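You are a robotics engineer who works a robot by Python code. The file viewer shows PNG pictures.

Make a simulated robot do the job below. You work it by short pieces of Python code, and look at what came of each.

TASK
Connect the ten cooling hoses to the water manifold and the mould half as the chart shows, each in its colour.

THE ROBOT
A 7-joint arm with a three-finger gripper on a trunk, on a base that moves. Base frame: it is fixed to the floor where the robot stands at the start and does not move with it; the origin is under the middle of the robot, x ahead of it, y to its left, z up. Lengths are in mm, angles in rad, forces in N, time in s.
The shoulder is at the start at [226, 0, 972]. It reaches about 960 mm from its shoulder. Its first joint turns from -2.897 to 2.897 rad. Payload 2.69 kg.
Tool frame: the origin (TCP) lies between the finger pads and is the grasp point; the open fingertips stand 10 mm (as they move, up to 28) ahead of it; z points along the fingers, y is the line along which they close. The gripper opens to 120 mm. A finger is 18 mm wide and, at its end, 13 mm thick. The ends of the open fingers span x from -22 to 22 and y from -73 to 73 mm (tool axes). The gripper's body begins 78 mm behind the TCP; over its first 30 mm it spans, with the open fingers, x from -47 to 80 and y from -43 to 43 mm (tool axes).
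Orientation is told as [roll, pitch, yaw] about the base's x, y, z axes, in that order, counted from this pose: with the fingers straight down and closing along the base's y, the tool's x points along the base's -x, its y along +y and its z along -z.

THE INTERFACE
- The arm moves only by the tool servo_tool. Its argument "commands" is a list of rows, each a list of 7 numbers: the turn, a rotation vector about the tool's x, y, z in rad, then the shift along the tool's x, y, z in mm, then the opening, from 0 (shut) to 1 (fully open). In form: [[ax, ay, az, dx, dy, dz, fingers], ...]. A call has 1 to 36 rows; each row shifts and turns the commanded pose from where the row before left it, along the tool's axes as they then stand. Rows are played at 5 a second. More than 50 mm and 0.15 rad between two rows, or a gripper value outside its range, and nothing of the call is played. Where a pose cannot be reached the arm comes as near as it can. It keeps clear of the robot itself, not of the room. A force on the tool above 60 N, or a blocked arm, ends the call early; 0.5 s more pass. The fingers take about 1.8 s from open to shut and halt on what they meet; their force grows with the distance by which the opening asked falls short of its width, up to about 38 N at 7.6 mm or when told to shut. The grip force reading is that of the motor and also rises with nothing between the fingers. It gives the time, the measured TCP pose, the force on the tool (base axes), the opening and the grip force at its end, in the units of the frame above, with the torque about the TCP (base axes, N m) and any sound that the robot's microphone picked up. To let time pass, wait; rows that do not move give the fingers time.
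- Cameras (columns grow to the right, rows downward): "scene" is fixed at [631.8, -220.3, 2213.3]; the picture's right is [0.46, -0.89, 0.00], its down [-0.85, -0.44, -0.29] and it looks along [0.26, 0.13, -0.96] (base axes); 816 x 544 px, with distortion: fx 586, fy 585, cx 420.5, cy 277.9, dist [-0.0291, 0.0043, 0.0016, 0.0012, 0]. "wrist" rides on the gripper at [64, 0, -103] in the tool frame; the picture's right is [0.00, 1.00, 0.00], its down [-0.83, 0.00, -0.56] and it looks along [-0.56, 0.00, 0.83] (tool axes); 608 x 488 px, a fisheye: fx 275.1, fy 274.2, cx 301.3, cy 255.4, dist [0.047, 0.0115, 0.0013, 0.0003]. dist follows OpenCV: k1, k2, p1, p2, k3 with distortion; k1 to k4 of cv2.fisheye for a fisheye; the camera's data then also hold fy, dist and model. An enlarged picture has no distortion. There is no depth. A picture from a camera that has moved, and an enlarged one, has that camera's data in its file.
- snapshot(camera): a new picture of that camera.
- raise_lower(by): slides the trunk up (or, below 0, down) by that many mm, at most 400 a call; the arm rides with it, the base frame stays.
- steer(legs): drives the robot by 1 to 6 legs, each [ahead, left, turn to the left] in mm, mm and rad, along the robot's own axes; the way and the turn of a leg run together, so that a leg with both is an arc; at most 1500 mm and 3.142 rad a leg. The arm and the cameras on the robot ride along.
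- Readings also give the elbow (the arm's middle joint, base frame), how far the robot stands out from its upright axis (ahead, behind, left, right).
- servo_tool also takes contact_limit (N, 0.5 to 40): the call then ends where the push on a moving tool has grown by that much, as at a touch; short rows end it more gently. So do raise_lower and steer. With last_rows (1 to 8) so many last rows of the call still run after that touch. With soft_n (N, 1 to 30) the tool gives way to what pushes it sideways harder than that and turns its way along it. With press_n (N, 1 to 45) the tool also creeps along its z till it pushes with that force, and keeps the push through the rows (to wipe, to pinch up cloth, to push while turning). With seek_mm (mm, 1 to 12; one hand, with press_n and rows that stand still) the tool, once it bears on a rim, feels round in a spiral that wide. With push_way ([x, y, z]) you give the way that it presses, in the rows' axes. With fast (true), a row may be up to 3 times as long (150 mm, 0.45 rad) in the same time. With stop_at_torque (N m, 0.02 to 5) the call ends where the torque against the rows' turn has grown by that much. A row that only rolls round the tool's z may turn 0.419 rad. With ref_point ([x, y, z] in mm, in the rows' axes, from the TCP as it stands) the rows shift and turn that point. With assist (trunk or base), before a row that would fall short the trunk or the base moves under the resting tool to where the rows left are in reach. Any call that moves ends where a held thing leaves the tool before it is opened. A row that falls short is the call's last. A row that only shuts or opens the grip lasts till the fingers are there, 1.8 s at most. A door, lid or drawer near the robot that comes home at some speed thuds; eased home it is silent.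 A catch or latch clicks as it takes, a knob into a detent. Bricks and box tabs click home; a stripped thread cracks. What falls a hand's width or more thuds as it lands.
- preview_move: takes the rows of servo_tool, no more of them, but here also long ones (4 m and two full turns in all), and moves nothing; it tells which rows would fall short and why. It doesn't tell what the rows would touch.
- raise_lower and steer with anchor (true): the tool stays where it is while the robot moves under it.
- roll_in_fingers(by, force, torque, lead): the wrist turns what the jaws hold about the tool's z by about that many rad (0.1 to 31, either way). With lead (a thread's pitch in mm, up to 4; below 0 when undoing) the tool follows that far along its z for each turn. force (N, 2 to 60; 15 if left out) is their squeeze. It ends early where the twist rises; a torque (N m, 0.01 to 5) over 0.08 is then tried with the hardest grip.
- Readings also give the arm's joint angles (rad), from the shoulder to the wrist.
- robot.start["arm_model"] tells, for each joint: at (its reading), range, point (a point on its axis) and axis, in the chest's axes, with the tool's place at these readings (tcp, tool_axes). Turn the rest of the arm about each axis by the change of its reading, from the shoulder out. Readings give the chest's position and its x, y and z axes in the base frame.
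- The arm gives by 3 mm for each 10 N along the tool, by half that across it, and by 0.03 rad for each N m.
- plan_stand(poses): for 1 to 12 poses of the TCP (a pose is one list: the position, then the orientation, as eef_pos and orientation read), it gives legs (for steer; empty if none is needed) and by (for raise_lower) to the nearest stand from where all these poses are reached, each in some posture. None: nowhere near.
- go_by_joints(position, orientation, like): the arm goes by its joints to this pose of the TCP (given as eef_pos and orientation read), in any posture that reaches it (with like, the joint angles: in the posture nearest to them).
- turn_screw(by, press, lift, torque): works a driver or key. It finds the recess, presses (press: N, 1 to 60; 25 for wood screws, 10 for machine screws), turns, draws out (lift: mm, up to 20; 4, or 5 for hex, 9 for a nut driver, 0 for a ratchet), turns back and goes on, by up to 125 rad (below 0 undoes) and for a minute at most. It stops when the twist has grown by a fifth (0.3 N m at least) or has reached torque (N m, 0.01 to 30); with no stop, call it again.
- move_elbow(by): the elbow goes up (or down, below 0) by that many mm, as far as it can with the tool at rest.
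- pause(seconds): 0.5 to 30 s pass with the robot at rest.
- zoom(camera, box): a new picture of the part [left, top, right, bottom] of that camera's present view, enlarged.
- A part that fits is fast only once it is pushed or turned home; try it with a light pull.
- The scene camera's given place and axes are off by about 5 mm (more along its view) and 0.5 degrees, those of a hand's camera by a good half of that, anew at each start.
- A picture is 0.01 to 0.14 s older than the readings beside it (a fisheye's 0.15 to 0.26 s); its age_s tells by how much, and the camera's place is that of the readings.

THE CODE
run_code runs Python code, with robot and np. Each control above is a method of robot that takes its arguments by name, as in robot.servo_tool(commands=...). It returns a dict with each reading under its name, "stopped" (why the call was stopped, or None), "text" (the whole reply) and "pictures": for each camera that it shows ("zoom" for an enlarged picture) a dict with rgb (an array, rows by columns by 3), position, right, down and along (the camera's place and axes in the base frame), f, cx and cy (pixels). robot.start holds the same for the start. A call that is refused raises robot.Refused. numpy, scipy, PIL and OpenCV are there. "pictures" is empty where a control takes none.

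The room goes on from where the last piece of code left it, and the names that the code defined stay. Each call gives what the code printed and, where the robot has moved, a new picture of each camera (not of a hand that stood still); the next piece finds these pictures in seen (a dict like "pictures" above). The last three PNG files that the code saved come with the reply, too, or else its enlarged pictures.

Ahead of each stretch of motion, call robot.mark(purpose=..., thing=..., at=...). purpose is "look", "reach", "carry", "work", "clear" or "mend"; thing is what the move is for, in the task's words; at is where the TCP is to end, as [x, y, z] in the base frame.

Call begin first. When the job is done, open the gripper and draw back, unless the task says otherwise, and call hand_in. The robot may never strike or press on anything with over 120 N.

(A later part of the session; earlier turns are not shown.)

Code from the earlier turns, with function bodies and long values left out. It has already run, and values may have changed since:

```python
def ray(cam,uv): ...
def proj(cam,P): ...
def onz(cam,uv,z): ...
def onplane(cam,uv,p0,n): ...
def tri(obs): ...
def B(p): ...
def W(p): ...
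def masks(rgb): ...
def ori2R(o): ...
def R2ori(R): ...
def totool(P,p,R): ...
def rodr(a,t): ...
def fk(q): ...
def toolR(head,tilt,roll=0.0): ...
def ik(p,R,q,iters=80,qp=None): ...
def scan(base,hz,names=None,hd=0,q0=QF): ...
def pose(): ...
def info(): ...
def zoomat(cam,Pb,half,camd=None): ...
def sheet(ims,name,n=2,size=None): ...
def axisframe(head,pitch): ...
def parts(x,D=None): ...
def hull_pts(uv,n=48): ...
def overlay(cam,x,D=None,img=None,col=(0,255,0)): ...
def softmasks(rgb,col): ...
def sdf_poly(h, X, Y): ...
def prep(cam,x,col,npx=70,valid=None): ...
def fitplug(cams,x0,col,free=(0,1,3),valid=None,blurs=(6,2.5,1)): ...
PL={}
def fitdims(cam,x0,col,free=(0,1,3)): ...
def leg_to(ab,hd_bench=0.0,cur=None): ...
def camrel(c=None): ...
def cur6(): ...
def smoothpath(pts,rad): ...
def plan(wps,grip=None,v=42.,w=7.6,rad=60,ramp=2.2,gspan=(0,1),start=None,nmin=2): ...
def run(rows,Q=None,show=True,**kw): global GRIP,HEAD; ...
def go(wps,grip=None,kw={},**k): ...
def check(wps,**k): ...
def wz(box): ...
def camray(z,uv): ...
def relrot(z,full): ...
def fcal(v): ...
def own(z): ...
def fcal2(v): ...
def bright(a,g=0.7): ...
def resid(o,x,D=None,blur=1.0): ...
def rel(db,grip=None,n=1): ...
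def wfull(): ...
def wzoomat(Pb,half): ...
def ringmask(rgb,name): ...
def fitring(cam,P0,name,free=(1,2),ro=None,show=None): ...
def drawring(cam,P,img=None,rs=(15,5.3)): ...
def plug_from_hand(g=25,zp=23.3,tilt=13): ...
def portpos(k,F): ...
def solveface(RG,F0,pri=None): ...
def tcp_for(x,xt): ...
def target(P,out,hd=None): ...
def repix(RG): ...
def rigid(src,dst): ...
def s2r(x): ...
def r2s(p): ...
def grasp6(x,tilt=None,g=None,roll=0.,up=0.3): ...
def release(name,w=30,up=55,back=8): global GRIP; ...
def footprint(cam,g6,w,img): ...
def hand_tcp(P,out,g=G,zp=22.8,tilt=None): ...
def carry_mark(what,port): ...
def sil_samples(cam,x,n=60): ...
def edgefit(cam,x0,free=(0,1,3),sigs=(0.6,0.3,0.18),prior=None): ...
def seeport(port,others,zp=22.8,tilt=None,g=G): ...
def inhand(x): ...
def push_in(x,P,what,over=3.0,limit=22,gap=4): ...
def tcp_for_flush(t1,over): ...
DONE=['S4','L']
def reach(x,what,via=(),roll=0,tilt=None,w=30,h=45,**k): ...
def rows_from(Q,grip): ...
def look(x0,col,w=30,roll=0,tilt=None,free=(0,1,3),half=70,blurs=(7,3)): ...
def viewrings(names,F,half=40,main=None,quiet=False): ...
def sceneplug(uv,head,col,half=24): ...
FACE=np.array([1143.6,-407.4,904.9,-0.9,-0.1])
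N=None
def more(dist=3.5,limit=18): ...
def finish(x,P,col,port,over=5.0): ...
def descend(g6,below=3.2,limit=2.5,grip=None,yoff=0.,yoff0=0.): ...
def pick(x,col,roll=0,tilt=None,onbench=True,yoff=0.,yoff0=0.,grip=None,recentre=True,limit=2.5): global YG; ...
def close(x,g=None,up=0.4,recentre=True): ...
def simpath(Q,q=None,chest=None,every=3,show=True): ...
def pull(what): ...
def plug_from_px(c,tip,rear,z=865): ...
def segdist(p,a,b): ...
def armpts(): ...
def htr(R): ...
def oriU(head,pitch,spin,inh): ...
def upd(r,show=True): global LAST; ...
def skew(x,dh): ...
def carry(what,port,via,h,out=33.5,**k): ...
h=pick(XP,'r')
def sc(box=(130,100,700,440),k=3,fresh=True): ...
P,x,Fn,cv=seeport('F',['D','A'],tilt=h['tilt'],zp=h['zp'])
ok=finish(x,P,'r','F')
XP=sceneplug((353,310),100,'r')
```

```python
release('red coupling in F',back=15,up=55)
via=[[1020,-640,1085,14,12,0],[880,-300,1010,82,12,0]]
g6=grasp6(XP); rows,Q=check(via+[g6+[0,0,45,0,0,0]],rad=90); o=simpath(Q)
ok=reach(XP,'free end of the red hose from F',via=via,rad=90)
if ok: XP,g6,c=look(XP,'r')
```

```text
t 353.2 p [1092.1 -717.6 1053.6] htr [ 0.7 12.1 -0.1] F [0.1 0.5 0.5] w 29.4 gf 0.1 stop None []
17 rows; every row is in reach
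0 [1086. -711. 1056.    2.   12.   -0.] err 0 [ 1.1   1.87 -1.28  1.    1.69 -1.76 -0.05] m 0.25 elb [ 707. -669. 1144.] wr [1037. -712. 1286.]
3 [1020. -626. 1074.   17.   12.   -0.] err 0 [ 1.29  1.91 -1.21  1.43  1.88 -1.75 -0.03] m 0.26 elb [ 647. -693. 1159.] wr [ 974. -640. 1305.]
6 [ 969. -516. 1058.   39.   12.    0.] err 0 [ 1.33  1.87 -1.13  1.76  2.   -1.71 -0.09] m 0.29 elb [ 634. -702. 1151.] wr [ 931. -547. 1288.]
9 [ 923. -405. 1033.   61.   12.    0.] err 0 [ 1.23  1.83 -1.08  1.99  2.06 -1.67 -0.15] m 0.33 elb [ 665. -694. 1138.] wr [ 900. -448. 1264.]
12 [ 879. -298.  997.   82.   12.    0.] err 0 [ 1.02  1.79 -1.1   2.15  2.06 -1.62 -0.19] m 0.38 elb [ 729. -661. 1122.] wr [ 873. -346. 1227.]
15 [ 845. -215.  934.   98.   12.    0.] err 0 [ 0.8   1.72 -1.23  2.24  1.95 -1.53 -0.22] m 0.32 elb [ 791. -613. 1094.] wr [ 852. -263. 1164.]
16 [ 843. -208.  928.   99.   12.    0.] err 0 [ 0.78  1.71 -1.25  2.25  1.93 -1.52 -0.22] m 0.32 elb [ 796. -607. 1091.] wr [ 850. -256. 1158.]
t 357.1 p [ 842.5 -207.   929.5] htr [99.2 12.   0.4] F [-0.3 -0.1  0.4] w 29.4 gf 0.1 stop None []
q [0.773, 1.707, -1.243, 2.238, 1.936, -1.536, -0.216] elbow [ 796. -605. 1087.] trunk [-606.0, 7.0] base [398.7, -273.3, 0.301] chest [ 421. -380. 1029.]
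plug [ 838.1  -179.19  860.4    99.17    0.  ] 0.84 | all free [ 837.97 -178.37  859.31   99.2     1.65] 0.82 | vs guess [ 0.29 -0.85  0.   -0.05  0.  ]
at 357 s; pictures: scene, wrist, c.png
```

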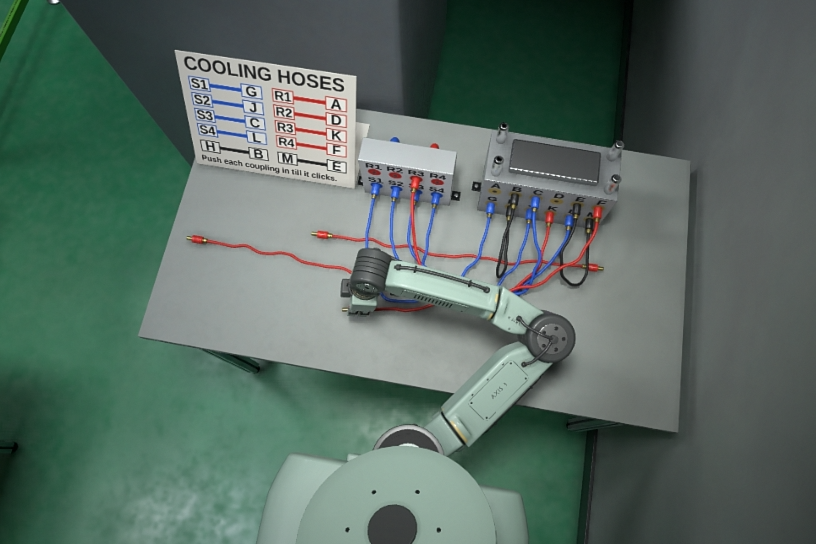

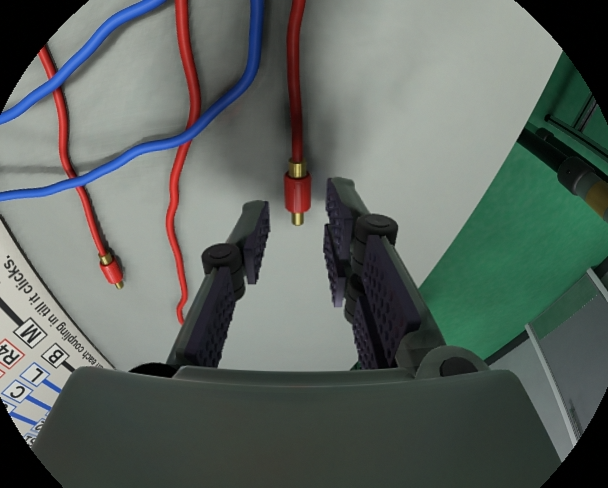

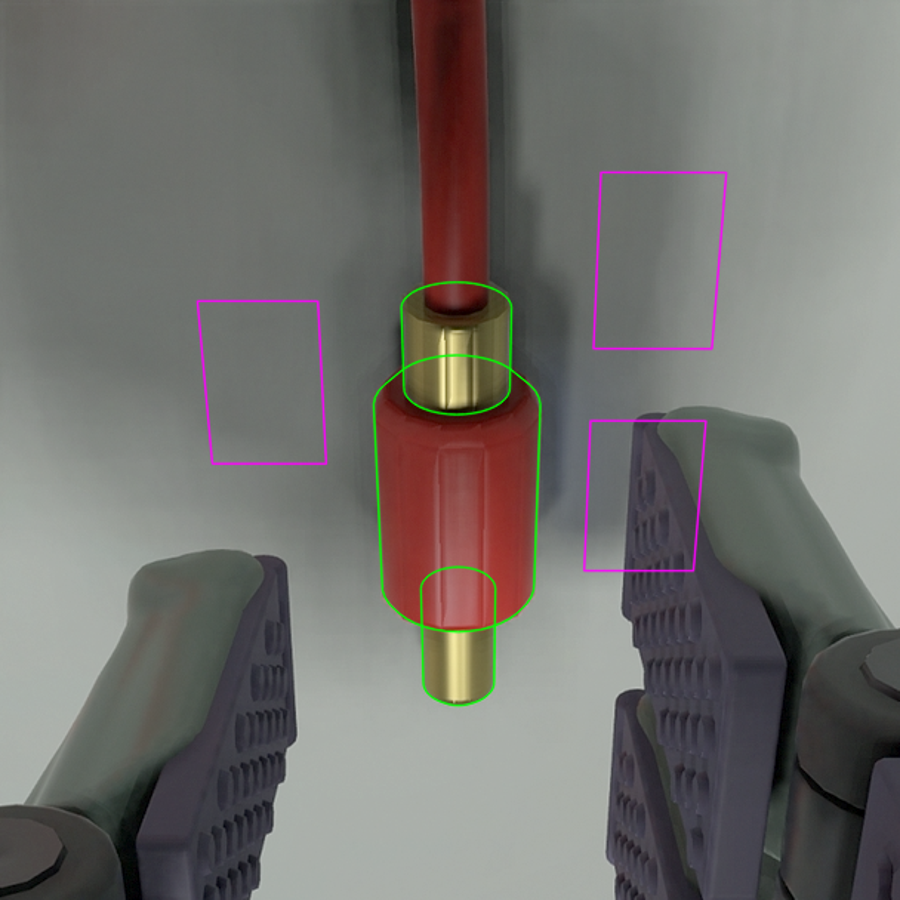

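```python
h=pick(XP,'r')
if h:
    ok=carry('red hose from F','R4',[[845,-235,950,92,N,0],[920,-335,1030,40,N,0],[1020,N,1025,N,N,0]],h,rad=80); info()
    if ok: P,x,Fn,cv=seeport('R4',['R2','R1','A'],tilt=h['tilt'],zp=h['zp'])
```

```text
descend: dz 0.4 touch [-0.6 -0.2  0.8]
at grasp [ 837.92 -178.65  860.82   99.06    0.  ] 0.87 {'g': 25.1, 'y': 0.8, 'zp': 22.8, 'tilt': 12.0, 'yaw': -0.0, 'yfront': 0.8} free z 861.3
t 361.3 p [ 843.3 -208.   883. ] htr [99.1 12.  -0.3] F [-0.5  0.6  0.6] w 18.8 gf 36.4 stop None []
t 365.2 p [1079.5 -343.2  995.1] htr [-0.8 12.1  0.5] F [-0.4  0.   0.4] w 18.8 gf 38.0 stop None []
q [0.787, 1.895, -1.367, 1.616, 1.749, -1.611, 0.89] elbow [ 783. -598. 1146.] trunk [-606.0, 7.0] base [398.7, -273.3, 0.301] chest [ 421. -380. 1029.]
 R4(r15.06 n96) R2(r15.01 n120) R1(r14.95 n120) A(r15.36 n120)
face [1142.02 -407.64  905.55   -0.97   -0.13] res 0.13
plug [1109.19 -343.92  972.85   -1.42    0.09] 0.69 {'g': 25.0, 'y': -0.3, 'zp': 22.8, 'tilt': 12.0, 'yaw': -0.6, 'yfront': -0.5}
free [1108.51 -343.87  973.45   -1.31   -0.76] 0.70 {'g': 24.5, 'y': -0.3, 'zp': 21.8, 'tilt': 12.8, 'yaw': -0.5, 'yfront': -0.5}
port [1143.12 -342.31  975.41] port-plug [33.93  1.61  2.56]
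at 365 s; pictures: scene, wrist, g.png, c.png
```

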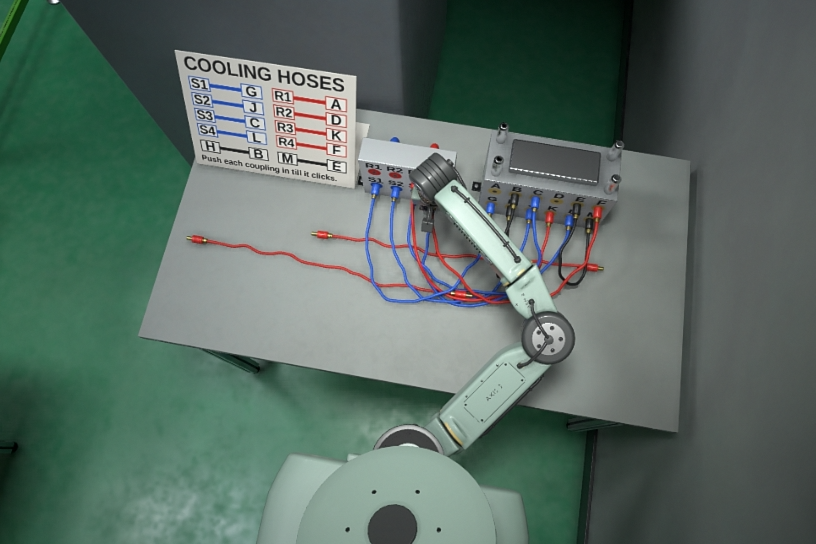

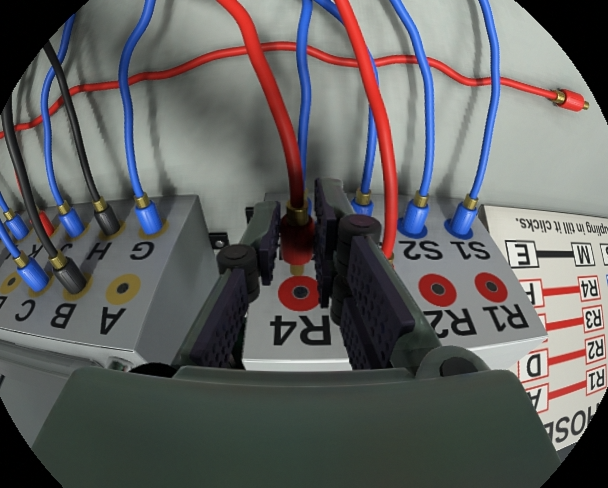

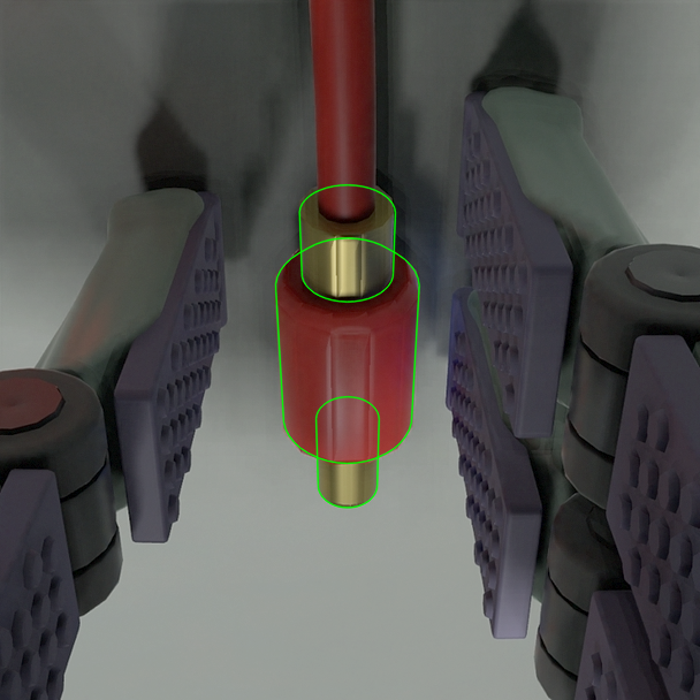

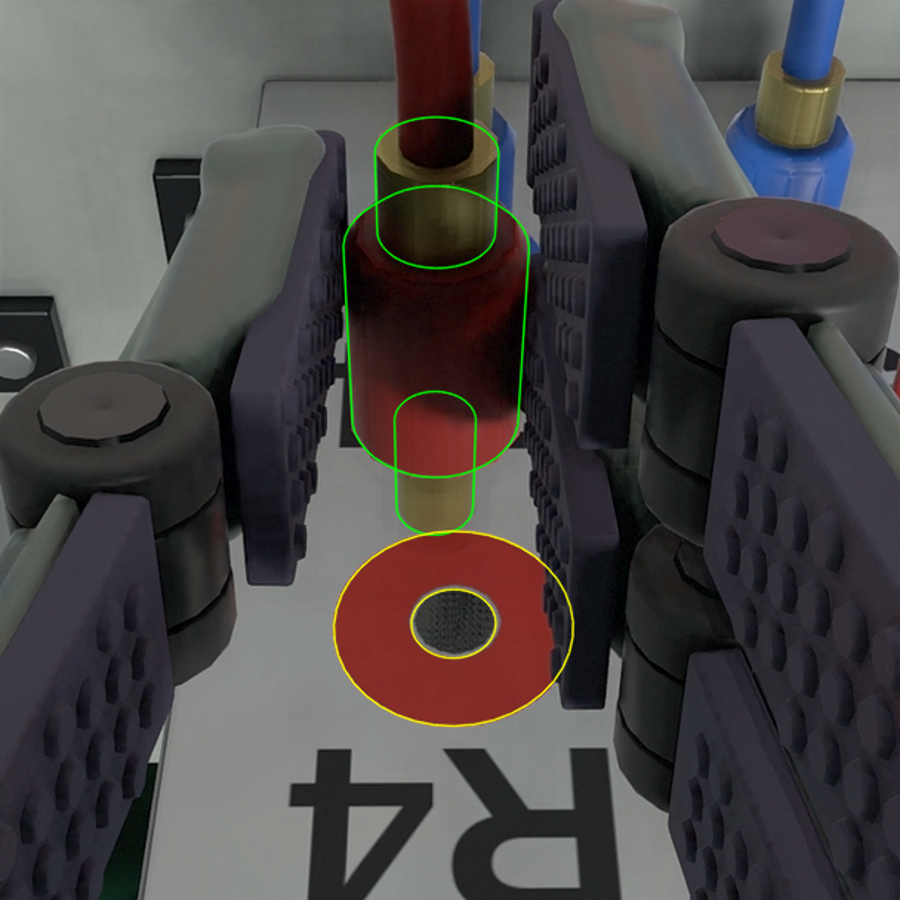

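```python
P,x,Fn,cv=seeport('R4',['R2','R1','A'],tilt=h['tilt'],zp=h['zp'])
dd=P-x[:3]
if 30<dd[0]<38 and abs(dd[1])<4 and abs(dd[2])<4:
    ok=finish(x,P,'r','R4'); print(ok,DONE)
seen['scene']=robot.snapshot(camera='scene')['pictures']['scene']
XP=sceneplug((196,239),89,'r'); print(s2r(PL['r3L']))
```

```text
R4(r15.06 n96) R2(r15.01 n120) R1(r14.95 n120) A(r15.35 n120)
face [1142.02 -407.63  905.55   -0.97   -0.13] res 0.13
plug [1109.21 -343.92  972.85   -1.42    0.09] 0.68 {'g': 25.0, 'y': -0.3, 'zp': 22.8, 'tilt': 12.0, 'yaw': -0.6, 'yfront': -0.5}
free [1108.53 -343.87  973.45   -1.3    -0.85] 0.68 {'g': 24.5, 'y': -0.3, 'zp': 21.8, 'tilt': 12.9, 'yaw': -0.5, 'yfront': -0.5}
port [1143.12 -342.31  975.4 ] port-plug [33.91  1.61  2.56]
t 368.1 p [1115.1 -342.   999.1] htr [-0.3 11.2  0.4] F [-13.4  -1.3  -0.7] w 18.8 gf 37.2 stop None ['heard: snap']
short of flush by [-1.7  0.2 -1.4] torque [-0.01  0.29  0.  ]
pull 8.9 mm: force 7.7 N, moved -0.5 mm HOLDS None []
True ['S4', 'L', 'J', 'S2', 'S3', 'K', 'R3', 'M', 'E', 'S1', 'G', 'H', 'B', 'C', 'F', 'R4']
scene plug [941.8  240.67 865.    89.84   0.  ] 0.93 -> robot [955.76 236.25 860.4   88.82   0.  ]
[955.9  240.59 860.4   88.69   0.  ]
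at 369 s; pictures: scene, wrist, c.png, in.png, s.png
```

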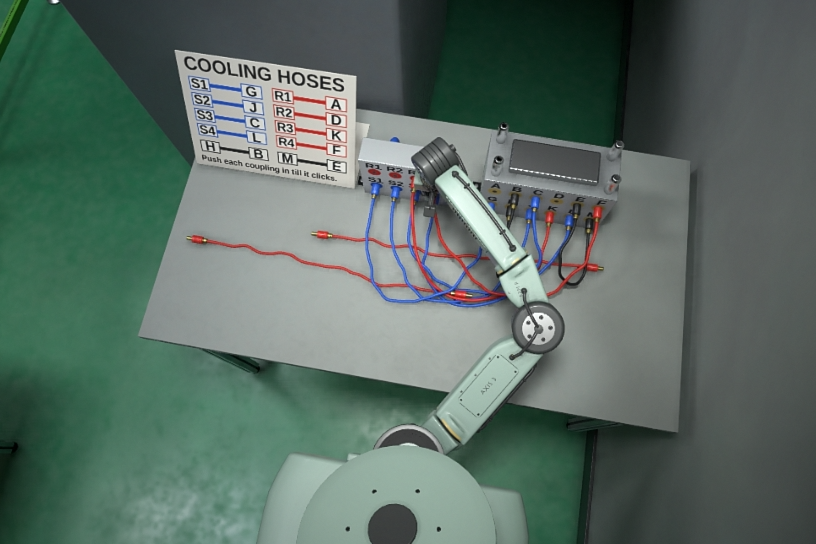

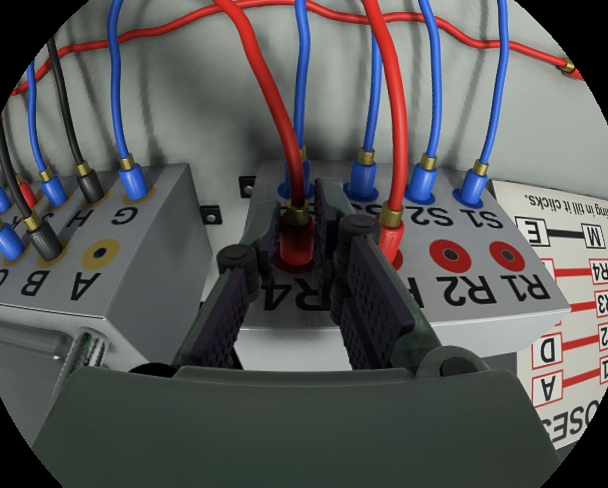

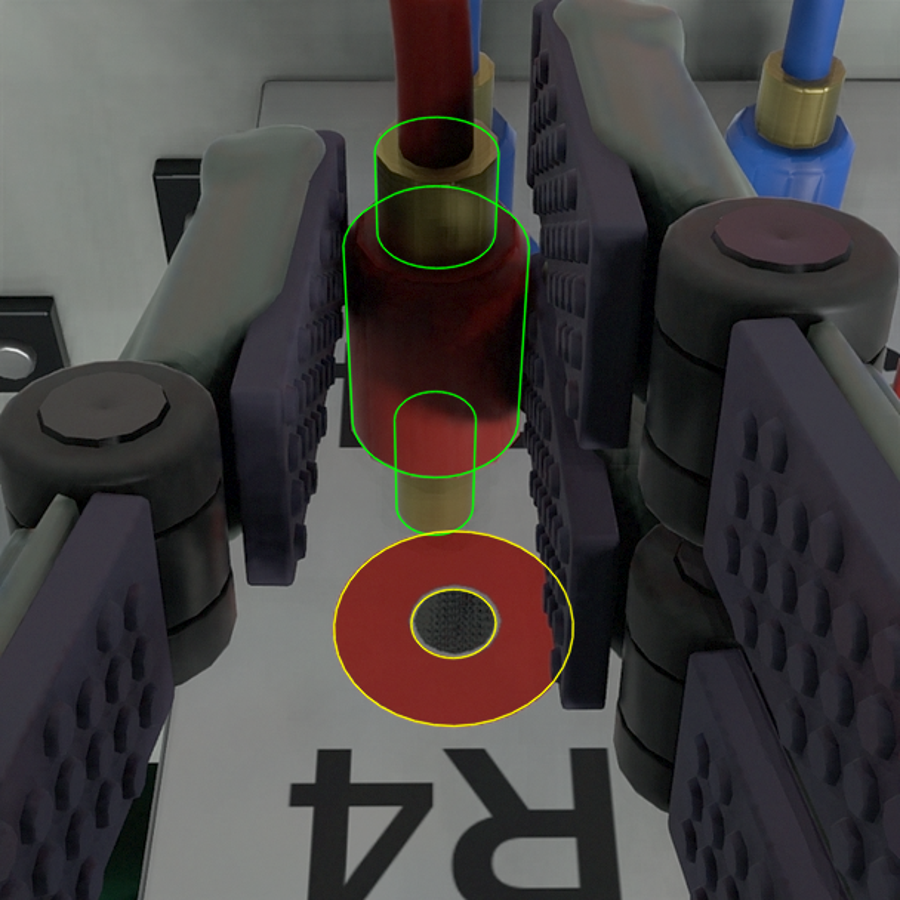

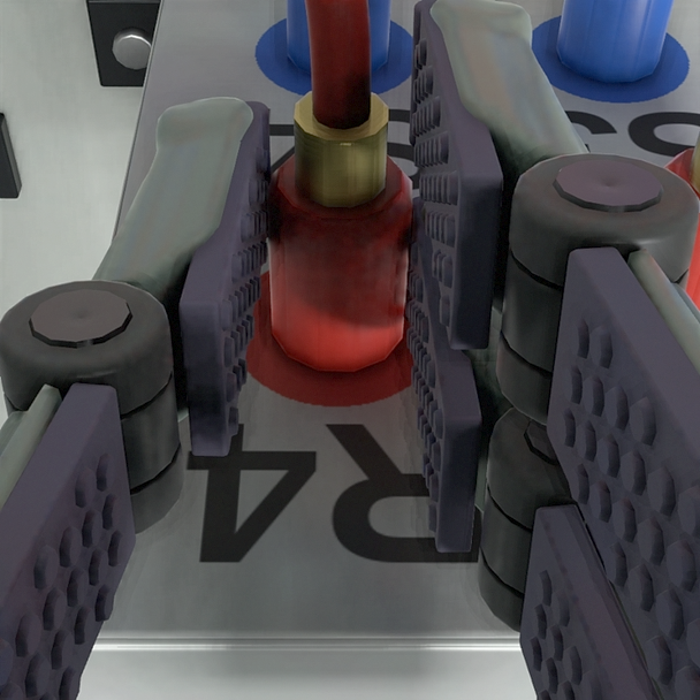

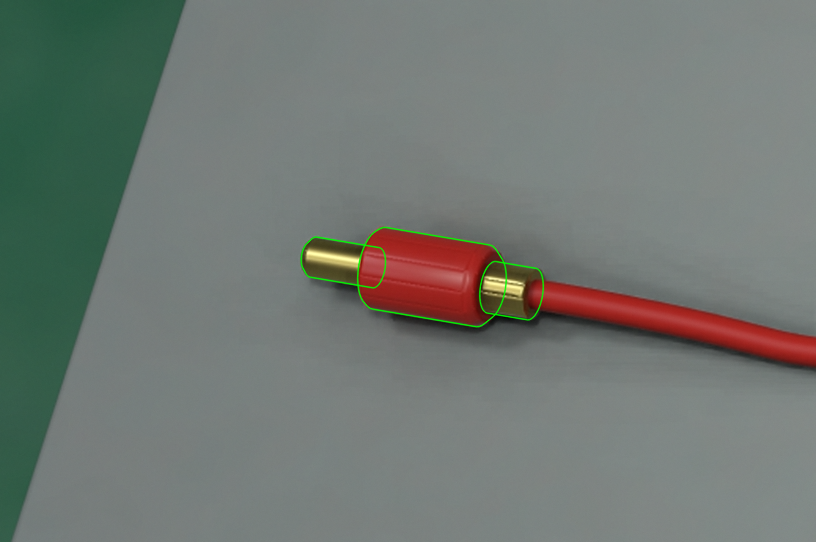

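```python
c0=cur6(); g6=grasp6(XP); print(g6)
via=[c0+[-15,0,55,0,0,0],[1020,-250,1075,15,12,0],[965,60,1020,76,12,0]]
rows,Q=check(via+[g6+[0,0,45,0,0,0],g6-[0,0,3,0,0,0]],rad=[30,90,90,5]); o=simpath(Q)
```

```text
[955.14 206.16 882.98  88.82  12.     0.  ]
20 rows; every row is in reach
0 [1112. -342. 1006.   -0.   12.    1.] err 0 [ 0.71  1.87 -1.35  1.48  1.7  -1.65  0.81] m 0.30 elb [ 802. -578. 1141.] wr [1061. -344. 1236.]
3 [1057. -292. 1065.    8.   12.    0.] err 0 [ 0.69  1.93 -1.23  1.56  1.79 -1.75  0.82] m 0.23 elb [ 798. -566. 1168.] wr [1007. -300. 1295.]
6 [1009. -184. 1063.   28.   12.    0.] err 0 [ 0.51  1.93 -1.2   1.63  1.82 -1.74  0.72] m 0.24 elb [ 827. -516. 1166.] wr [ 966. -207. 1293.]
9 [ 989.  -73. 1044.   50.   12.    0.] err 0 [ 0.26  1.89 -1.25  1.53  1.79 -1.7   0.48] m 0.28 elb [ 856. -435. 1151.] wr [ 957. -110. 1274.]
12 [ 970.   40. 1018.   71.   12.    0.] err 0 [-0.03  1.84 -1.32  1.31  1.75 -1.67  0.16] m 0.32 elb [ 864. -337. 1134.] wr [ 954.   -6. 1248.]
15 [959. 147. 965.  84.  12.   0.] err 0 [-0.33  1.77 -1.41  0.99  1.67 -1.61 -0.11] m 0.39 elb [ 842. -233. 1105.] wr [ 954.   99. 1195.]
18 [955. 206. 889.  89.  12.   0.] err 0 [-0.52  1.66 -1.44  0.74  1.59 -1.52 -0.28] m 0.48 elb [ 814. -172. 1065.] wr [ 954.  157. 1119.]
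19 [955. 206. 880.  89.  12.   0.] err 0 [-0.52  1.64 -1.44  0.75  1.58 -1.51 -0.28] m 0.49 elb [ 815. -173. 1060.] wr [ 954.  157. 1110.]
at 369 s; pictures: scene, wrist
```

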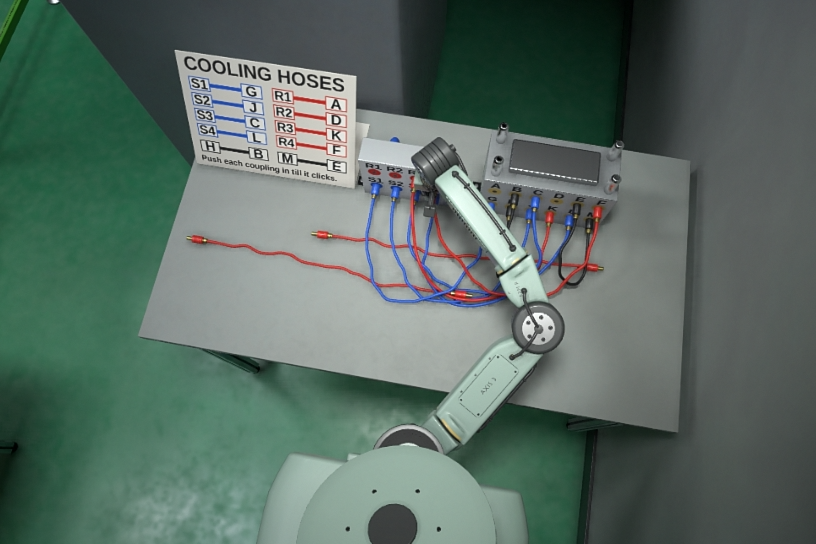

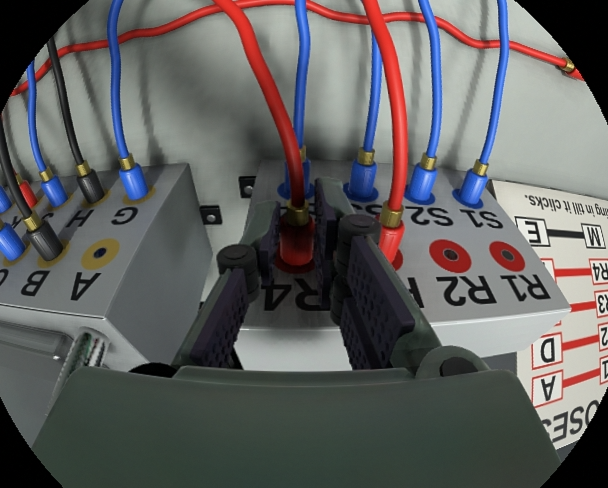

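```python
release('red coupling in R4',back=15,up=55)
ok=reach(XP,'second loose red hose',via=[[1020,-250,1070,15,12,0],[965,60,1010,76,12,0]],rad=90)
if ok: XP,g6,c=look(XP,'r')
```

```text
t 371.2 p [1096.1 -340.2 1053. ] htr [-0.2 12.   0.3] F [ 0.2 -1.   0.4] w 29.6 gf 0.0 stop None []
t 375.1 p [956.1 205.2 928.1] htr [88.3 12.1  0.2] F [-0.   1.3 -0.4] w 29.6 gf 0.1 stop None []
q [-0.555, 1.737, -1.485, 0.667, 1.676, -1.555, -0.309] elbow [ 805. -166. 1090.] trunk [-605.0, 8.0] base [398.7, -273.3, 0.301] chest [ 421. -381. 1029.]
plug [954.23 239.06 860.4   88.76   0.  ] 0.79 | all free [954.23 238.99 860.57  88.73   1.1 ] 0.77 | vs guess [-1.53  2.81  0.   -0.05  0.  ]
at 375 s; pictures: scene, wrist, c.png
```

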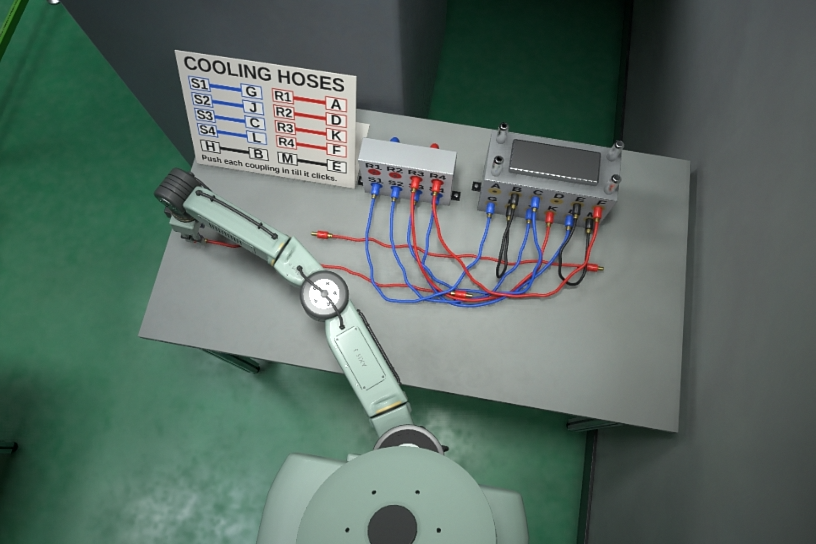

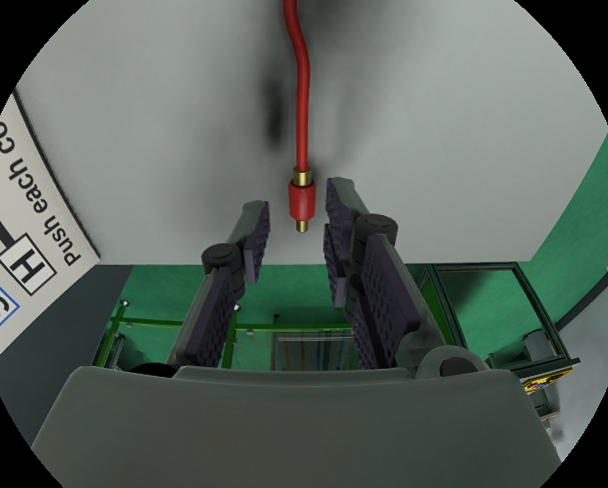

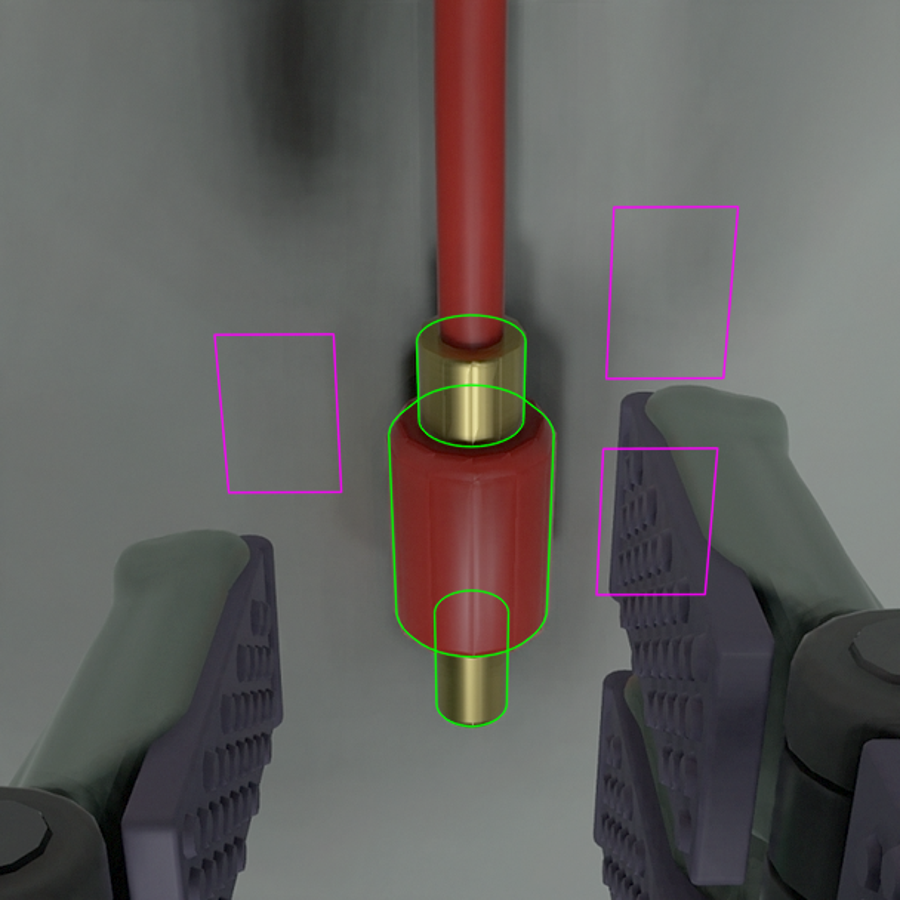

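```python
h=pick(XP,'r')
if h:
    carry_mark('red hose','D')
    wps=[[940,222,960,88,17,0],[860,235,1200,85,43,0],[810,205,1370,80,62,0],[785,160,1470,71,74,0]]
    rows,Q=check(wps,rad=120,v=36); o=simpath(Q)
    if 'every' in robot.preview_move(commands=rows)['text']:
        r=run(rows,Q); info(); c=sc()
```

```text
descend: dz 0.0 touch [ 0.5 -0.4 -1.2]
at grasp [954.39 237.99 860.42  88.9    0.  ] 0.82 {'g': 24.7, 'y': 1.2, 'zp': 22.8, 'tilt': 12.0, 'yaw': -0.1, 'yfront': 1.2} free z 861.4
t 379.3 p [953.5 210.1 881.3] htr [89.  12.   0.1] F [-0.4  0.   0.5] w 19.2 gf 33.7 stop None []
20 rows; every row is in reach
0 [952. 211. 889.  89.  12.   0.] err 0 [-0.53  1.67 -1.46  0.73  1.61 -1.51 -0.28] m 0.50 elb [ 812. -169. 1067.] wr [ 952.  160. 1119.]
3 [931. 222. 980.  88.  20.   0.] err 0 [-0.48  1.74 -1.33  0.85  1.6  -1.53 -0.17] m 0.42 elb [ 818. -186. 1098.] wr [ 928.  142. 1201.]
6 [ 900.  229. 1080.   86.   30.    0.] err 0 [-0.44  1.79 -1.15  0.99  1.56 -1.52 -0.04] m 0.37 elb [ 823. -205. 1122.] wr [ 893.  111. 1284.]
9 [ 867.  230. 1180.   85.   41.    0.] err 0 [-0.43  1.83 -0.96  1.07  1.46 -1.51  0.07] m 0.33 elb [ 820. -210. 1140.] wr [ 854.   77. 1358.]
12 [ 837.  221. 1280.   83.   52.    0.] err 0 [-0.46  1.87 -0.78  1.13  1.33 -1.52  0.18] m 0.29 elb [ 811. -208. 1159.] wr [ 813.   37. 1425.]
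15 [ 809.  197. 1378.   78.   63.    0.] err 0 [-0.51  1.93 -0.61  1.18  1.15 -1.54  0.28] m 0.24 elb [ 796. -203. 1181.] wr [ 766.   -9. 1485.]
18 [ 787.  163. 1463.   72.   73.    0.] err 0 [-0.59  1.99 -0.48  1.21  0.91 -1.59  0.36] m 0.17 elb [ 775. -192. 1203.] wr [ 716.  -51. 1531.]
19 [ 785.  160. 1470.   71.   74.    0.] err 0 [-0.61  1.99 -0.46  1.21  0.86 -1.6   0.35] m 0.17 elb [ 771. -187. 1204.] wr [ 711.  -54. 1535.]
t 383.8 p [ 781.7  160.9 1471.1] htr [71.2 73.8 -0.2] F [ 1.   0.5 -0.5] w 19.2 gf 37.6 stop None []
q [-0.501, 2.047, -0.579, 1.215, 1.031, -1.513, 0.422] elbow [ 782. -216. 1223.] trunk [-607.0, 7.0] base [398.7, -273.3, 0.301] chest [ 420. -380. 1031.]
at 384 s; pictures: scene, wrist, g.png, s.png
```

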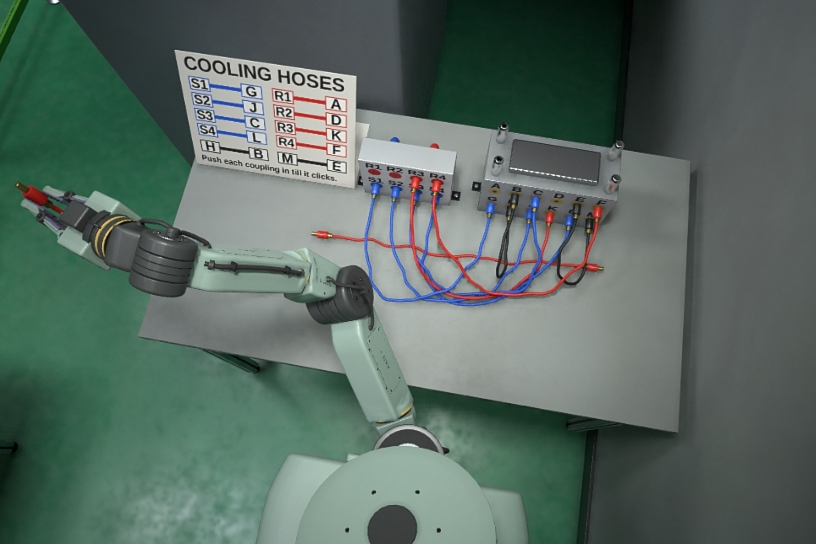

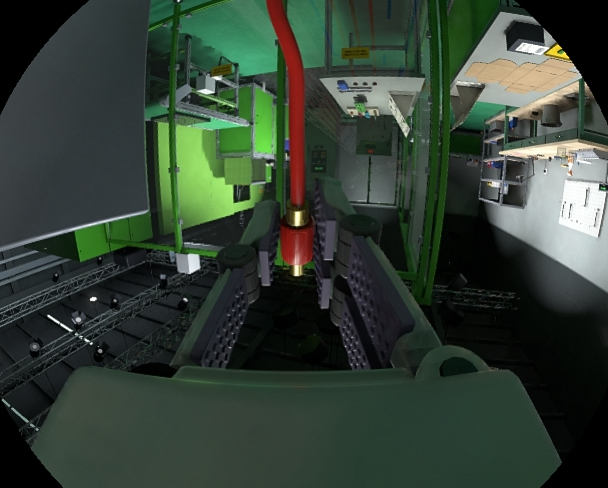

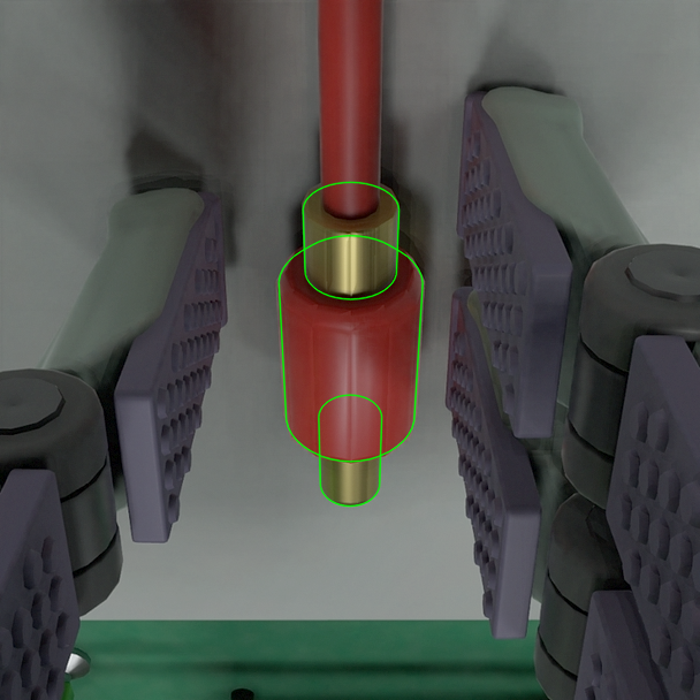

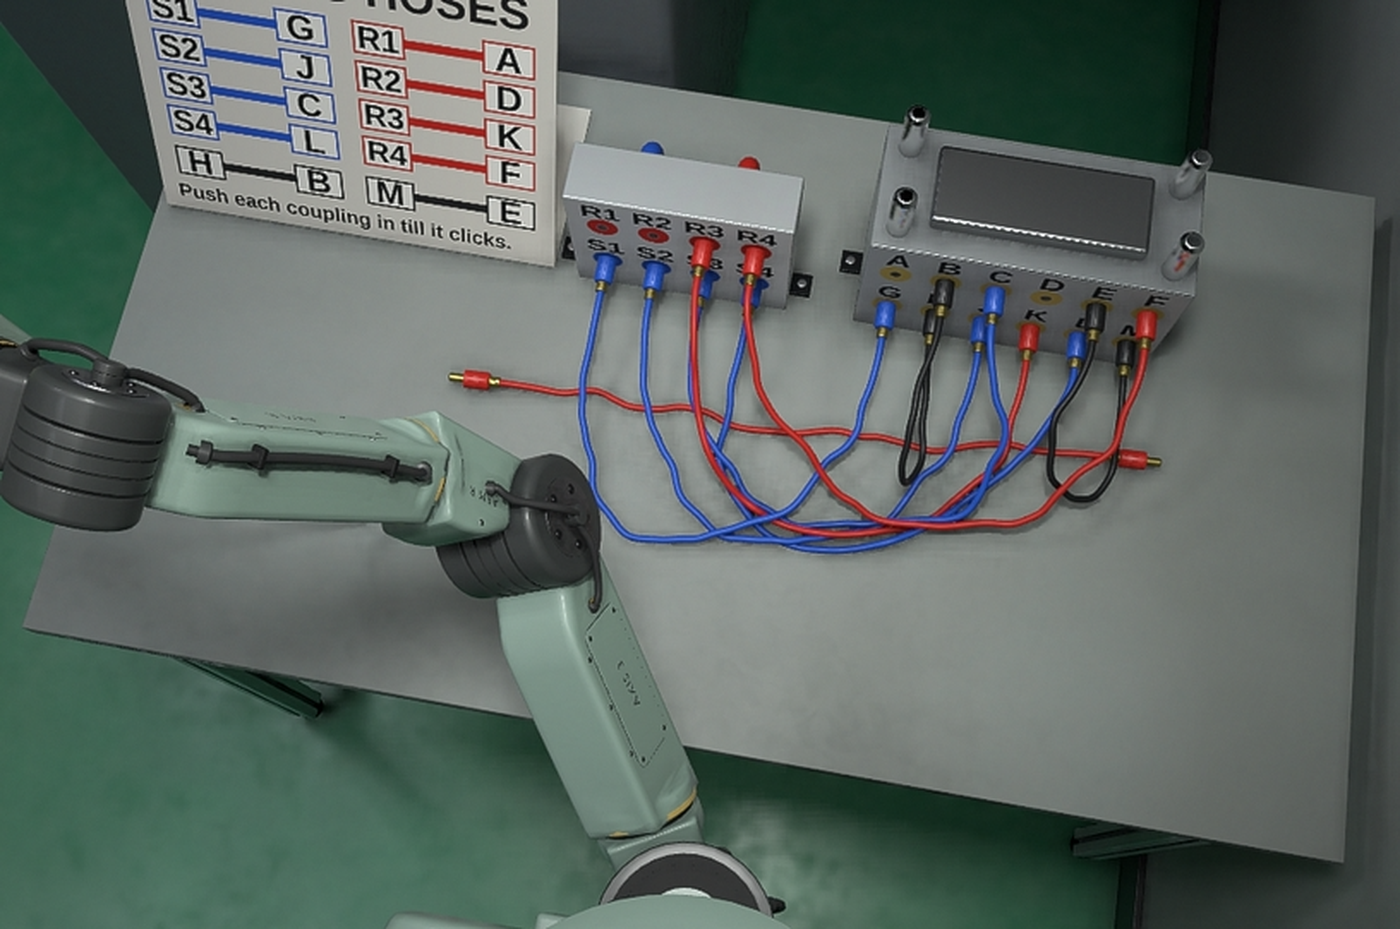

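```python
t=hand_tcp(portpos('D',FACE),33.5,tilt=h['tilt'],zp=h['zp'])
via=[[815,-100,1405,48,66,0],[840,-400,1255,16,43,0],[915,-610,1130,-0.9,21,0],[1015,t[1],1030,-0.9,12,0]]
rows,Q=check(via+[t],rad=120,v=42); o=simpath(Q)
ok=carry('red hose','D',via,h,rad=120,v=42); info()
if ok: P,x,Fn,cv=seeport('D',['A'],tilt=h['tilt'],zp=h['zp'])
c=sc()
```

```text
28 rows; every row is in reach
0 [ 783.  152. 1469.   70.   74.   -0.] err 0 [-0.54  2.01 -0.51  1.25  0.95 -1.59  0.41] m 0.15 elb [ 780. -205. 1212.] wr [ 707.  -61. 1536.]
3 [ 796.   46. 1442.   61.   70.   -0.] err 0 [-0.24  2.02 -0.49  1.53  1.11 -1.74  0.62] m 0.14 elb [ 818. -291. 1215.] wr [ 689. -148. 1521.]
6 [ 811.  -71. 1408.   50.   66.   -0.] err 0 [ 0.23  2.08 -0.46  1.74  1.43 -1.74  0.81] m 0.08 elb [ 815. -432. 1234.] wr [ 673. -237. 1504.]
9 [ 822. -185. 1362.   39.   59.   -0.] err 0 [ 0.69  2.08 -0.38  1.89  1.72 -1.71  0.88] m 0.08 elb [ 759. -560. 1236.] wr [ 664. -312. 1482.]
12 [ 831. -295. 1308.   27.   51.    0.] err 0 [ 1.11  2.02 -0.36  2.    1.94 -1.68  0.84] m 0.14 elb [ 669. -652. 1218.] wr [ 668. -379. 1456.]
15 [ 848. -403. 1251.   16.   42.    0.] err 0 [ 1.43  1.94 -0.46  2.04  2.05 -1.67  0.71] m 0.22 elb [ 582. -698. 1192.] wr [ 696. -447. 1426.]
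18 [ 878. -506. 1192.    7.   32.    0.] err 0 [ 1.59  1.9  -0.68  1.98  2.02 -1.69  0.55] m 0.26 elb [ 536. -712. 1175.] wr [ 755. -522. 1392.]
21 [ 926. -595. 1123.    0.   21.    0.] err 0 [ 1.57  1.9  -0.96  1.83  1.93 -1.7   0.43] m 0.27 elb [ 549. -715. 1165.] wr [ 841. -595. 1342.]
24 [1011. -618. 1039.   -1.   13.    0.] err 0 [ 1.35  1.86 -1.23  1.61  1.8  -1.67  0.36] m 0.30 elb [ 628. -706. 1145.] wr [ 956. -617. 1268.]
27 [1077. -620.  998.   -1.   12.    0.] err 0 [ 1.17  1.82 -1.34  1.41  1.72 -1.63  0.3 ] m 0.35 elb [ 687. -686. 1127.] wr [1028. -619. 1228.]
t 390.3 p [1076.  -620.4  994.8] htr [-0.9 11.8  0.2] F [-0.5 -0.5 -0.1] w 19.2 gf 37.4 stop None []
q [1.152, 1.758, -1.272, 1.41, 1.653, -1.693, 0.309] elbow [ 691. -691. 1108.] trunk [-607.0, 7.0] base [398.7, -273.3, 0.301] chest [ 421. -380. 1031.]
 D(r15.04 n113) A(r14.94 n120)
face [1144.29 -408.56  904.42   -0.89   -0.1 ] res 0.10
plug [1105.37 -621.16  972.4    -1.48   -0.2 ] 0.67 {'g': 24.8, 'y': -0.1, 'zp': 22.8, 'tilt': 12.0, 'yaw': -0.6, 'yfront': -0.4}
free [1105.29 -621.15  972.46   -1.49    0.1 ] 0.68 {'g': 24.7, 'y': -0.1, 'zp': 22.9, 'tilt': 11.7, 'yaw': -0.6, 'yfront': -0.4}
port [1140.97 -621.73  974.8 ] port-plug [35.6  -0.57  2.4 ]
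at 390 s; pictures: scene, wrist, c.png, s.png
```

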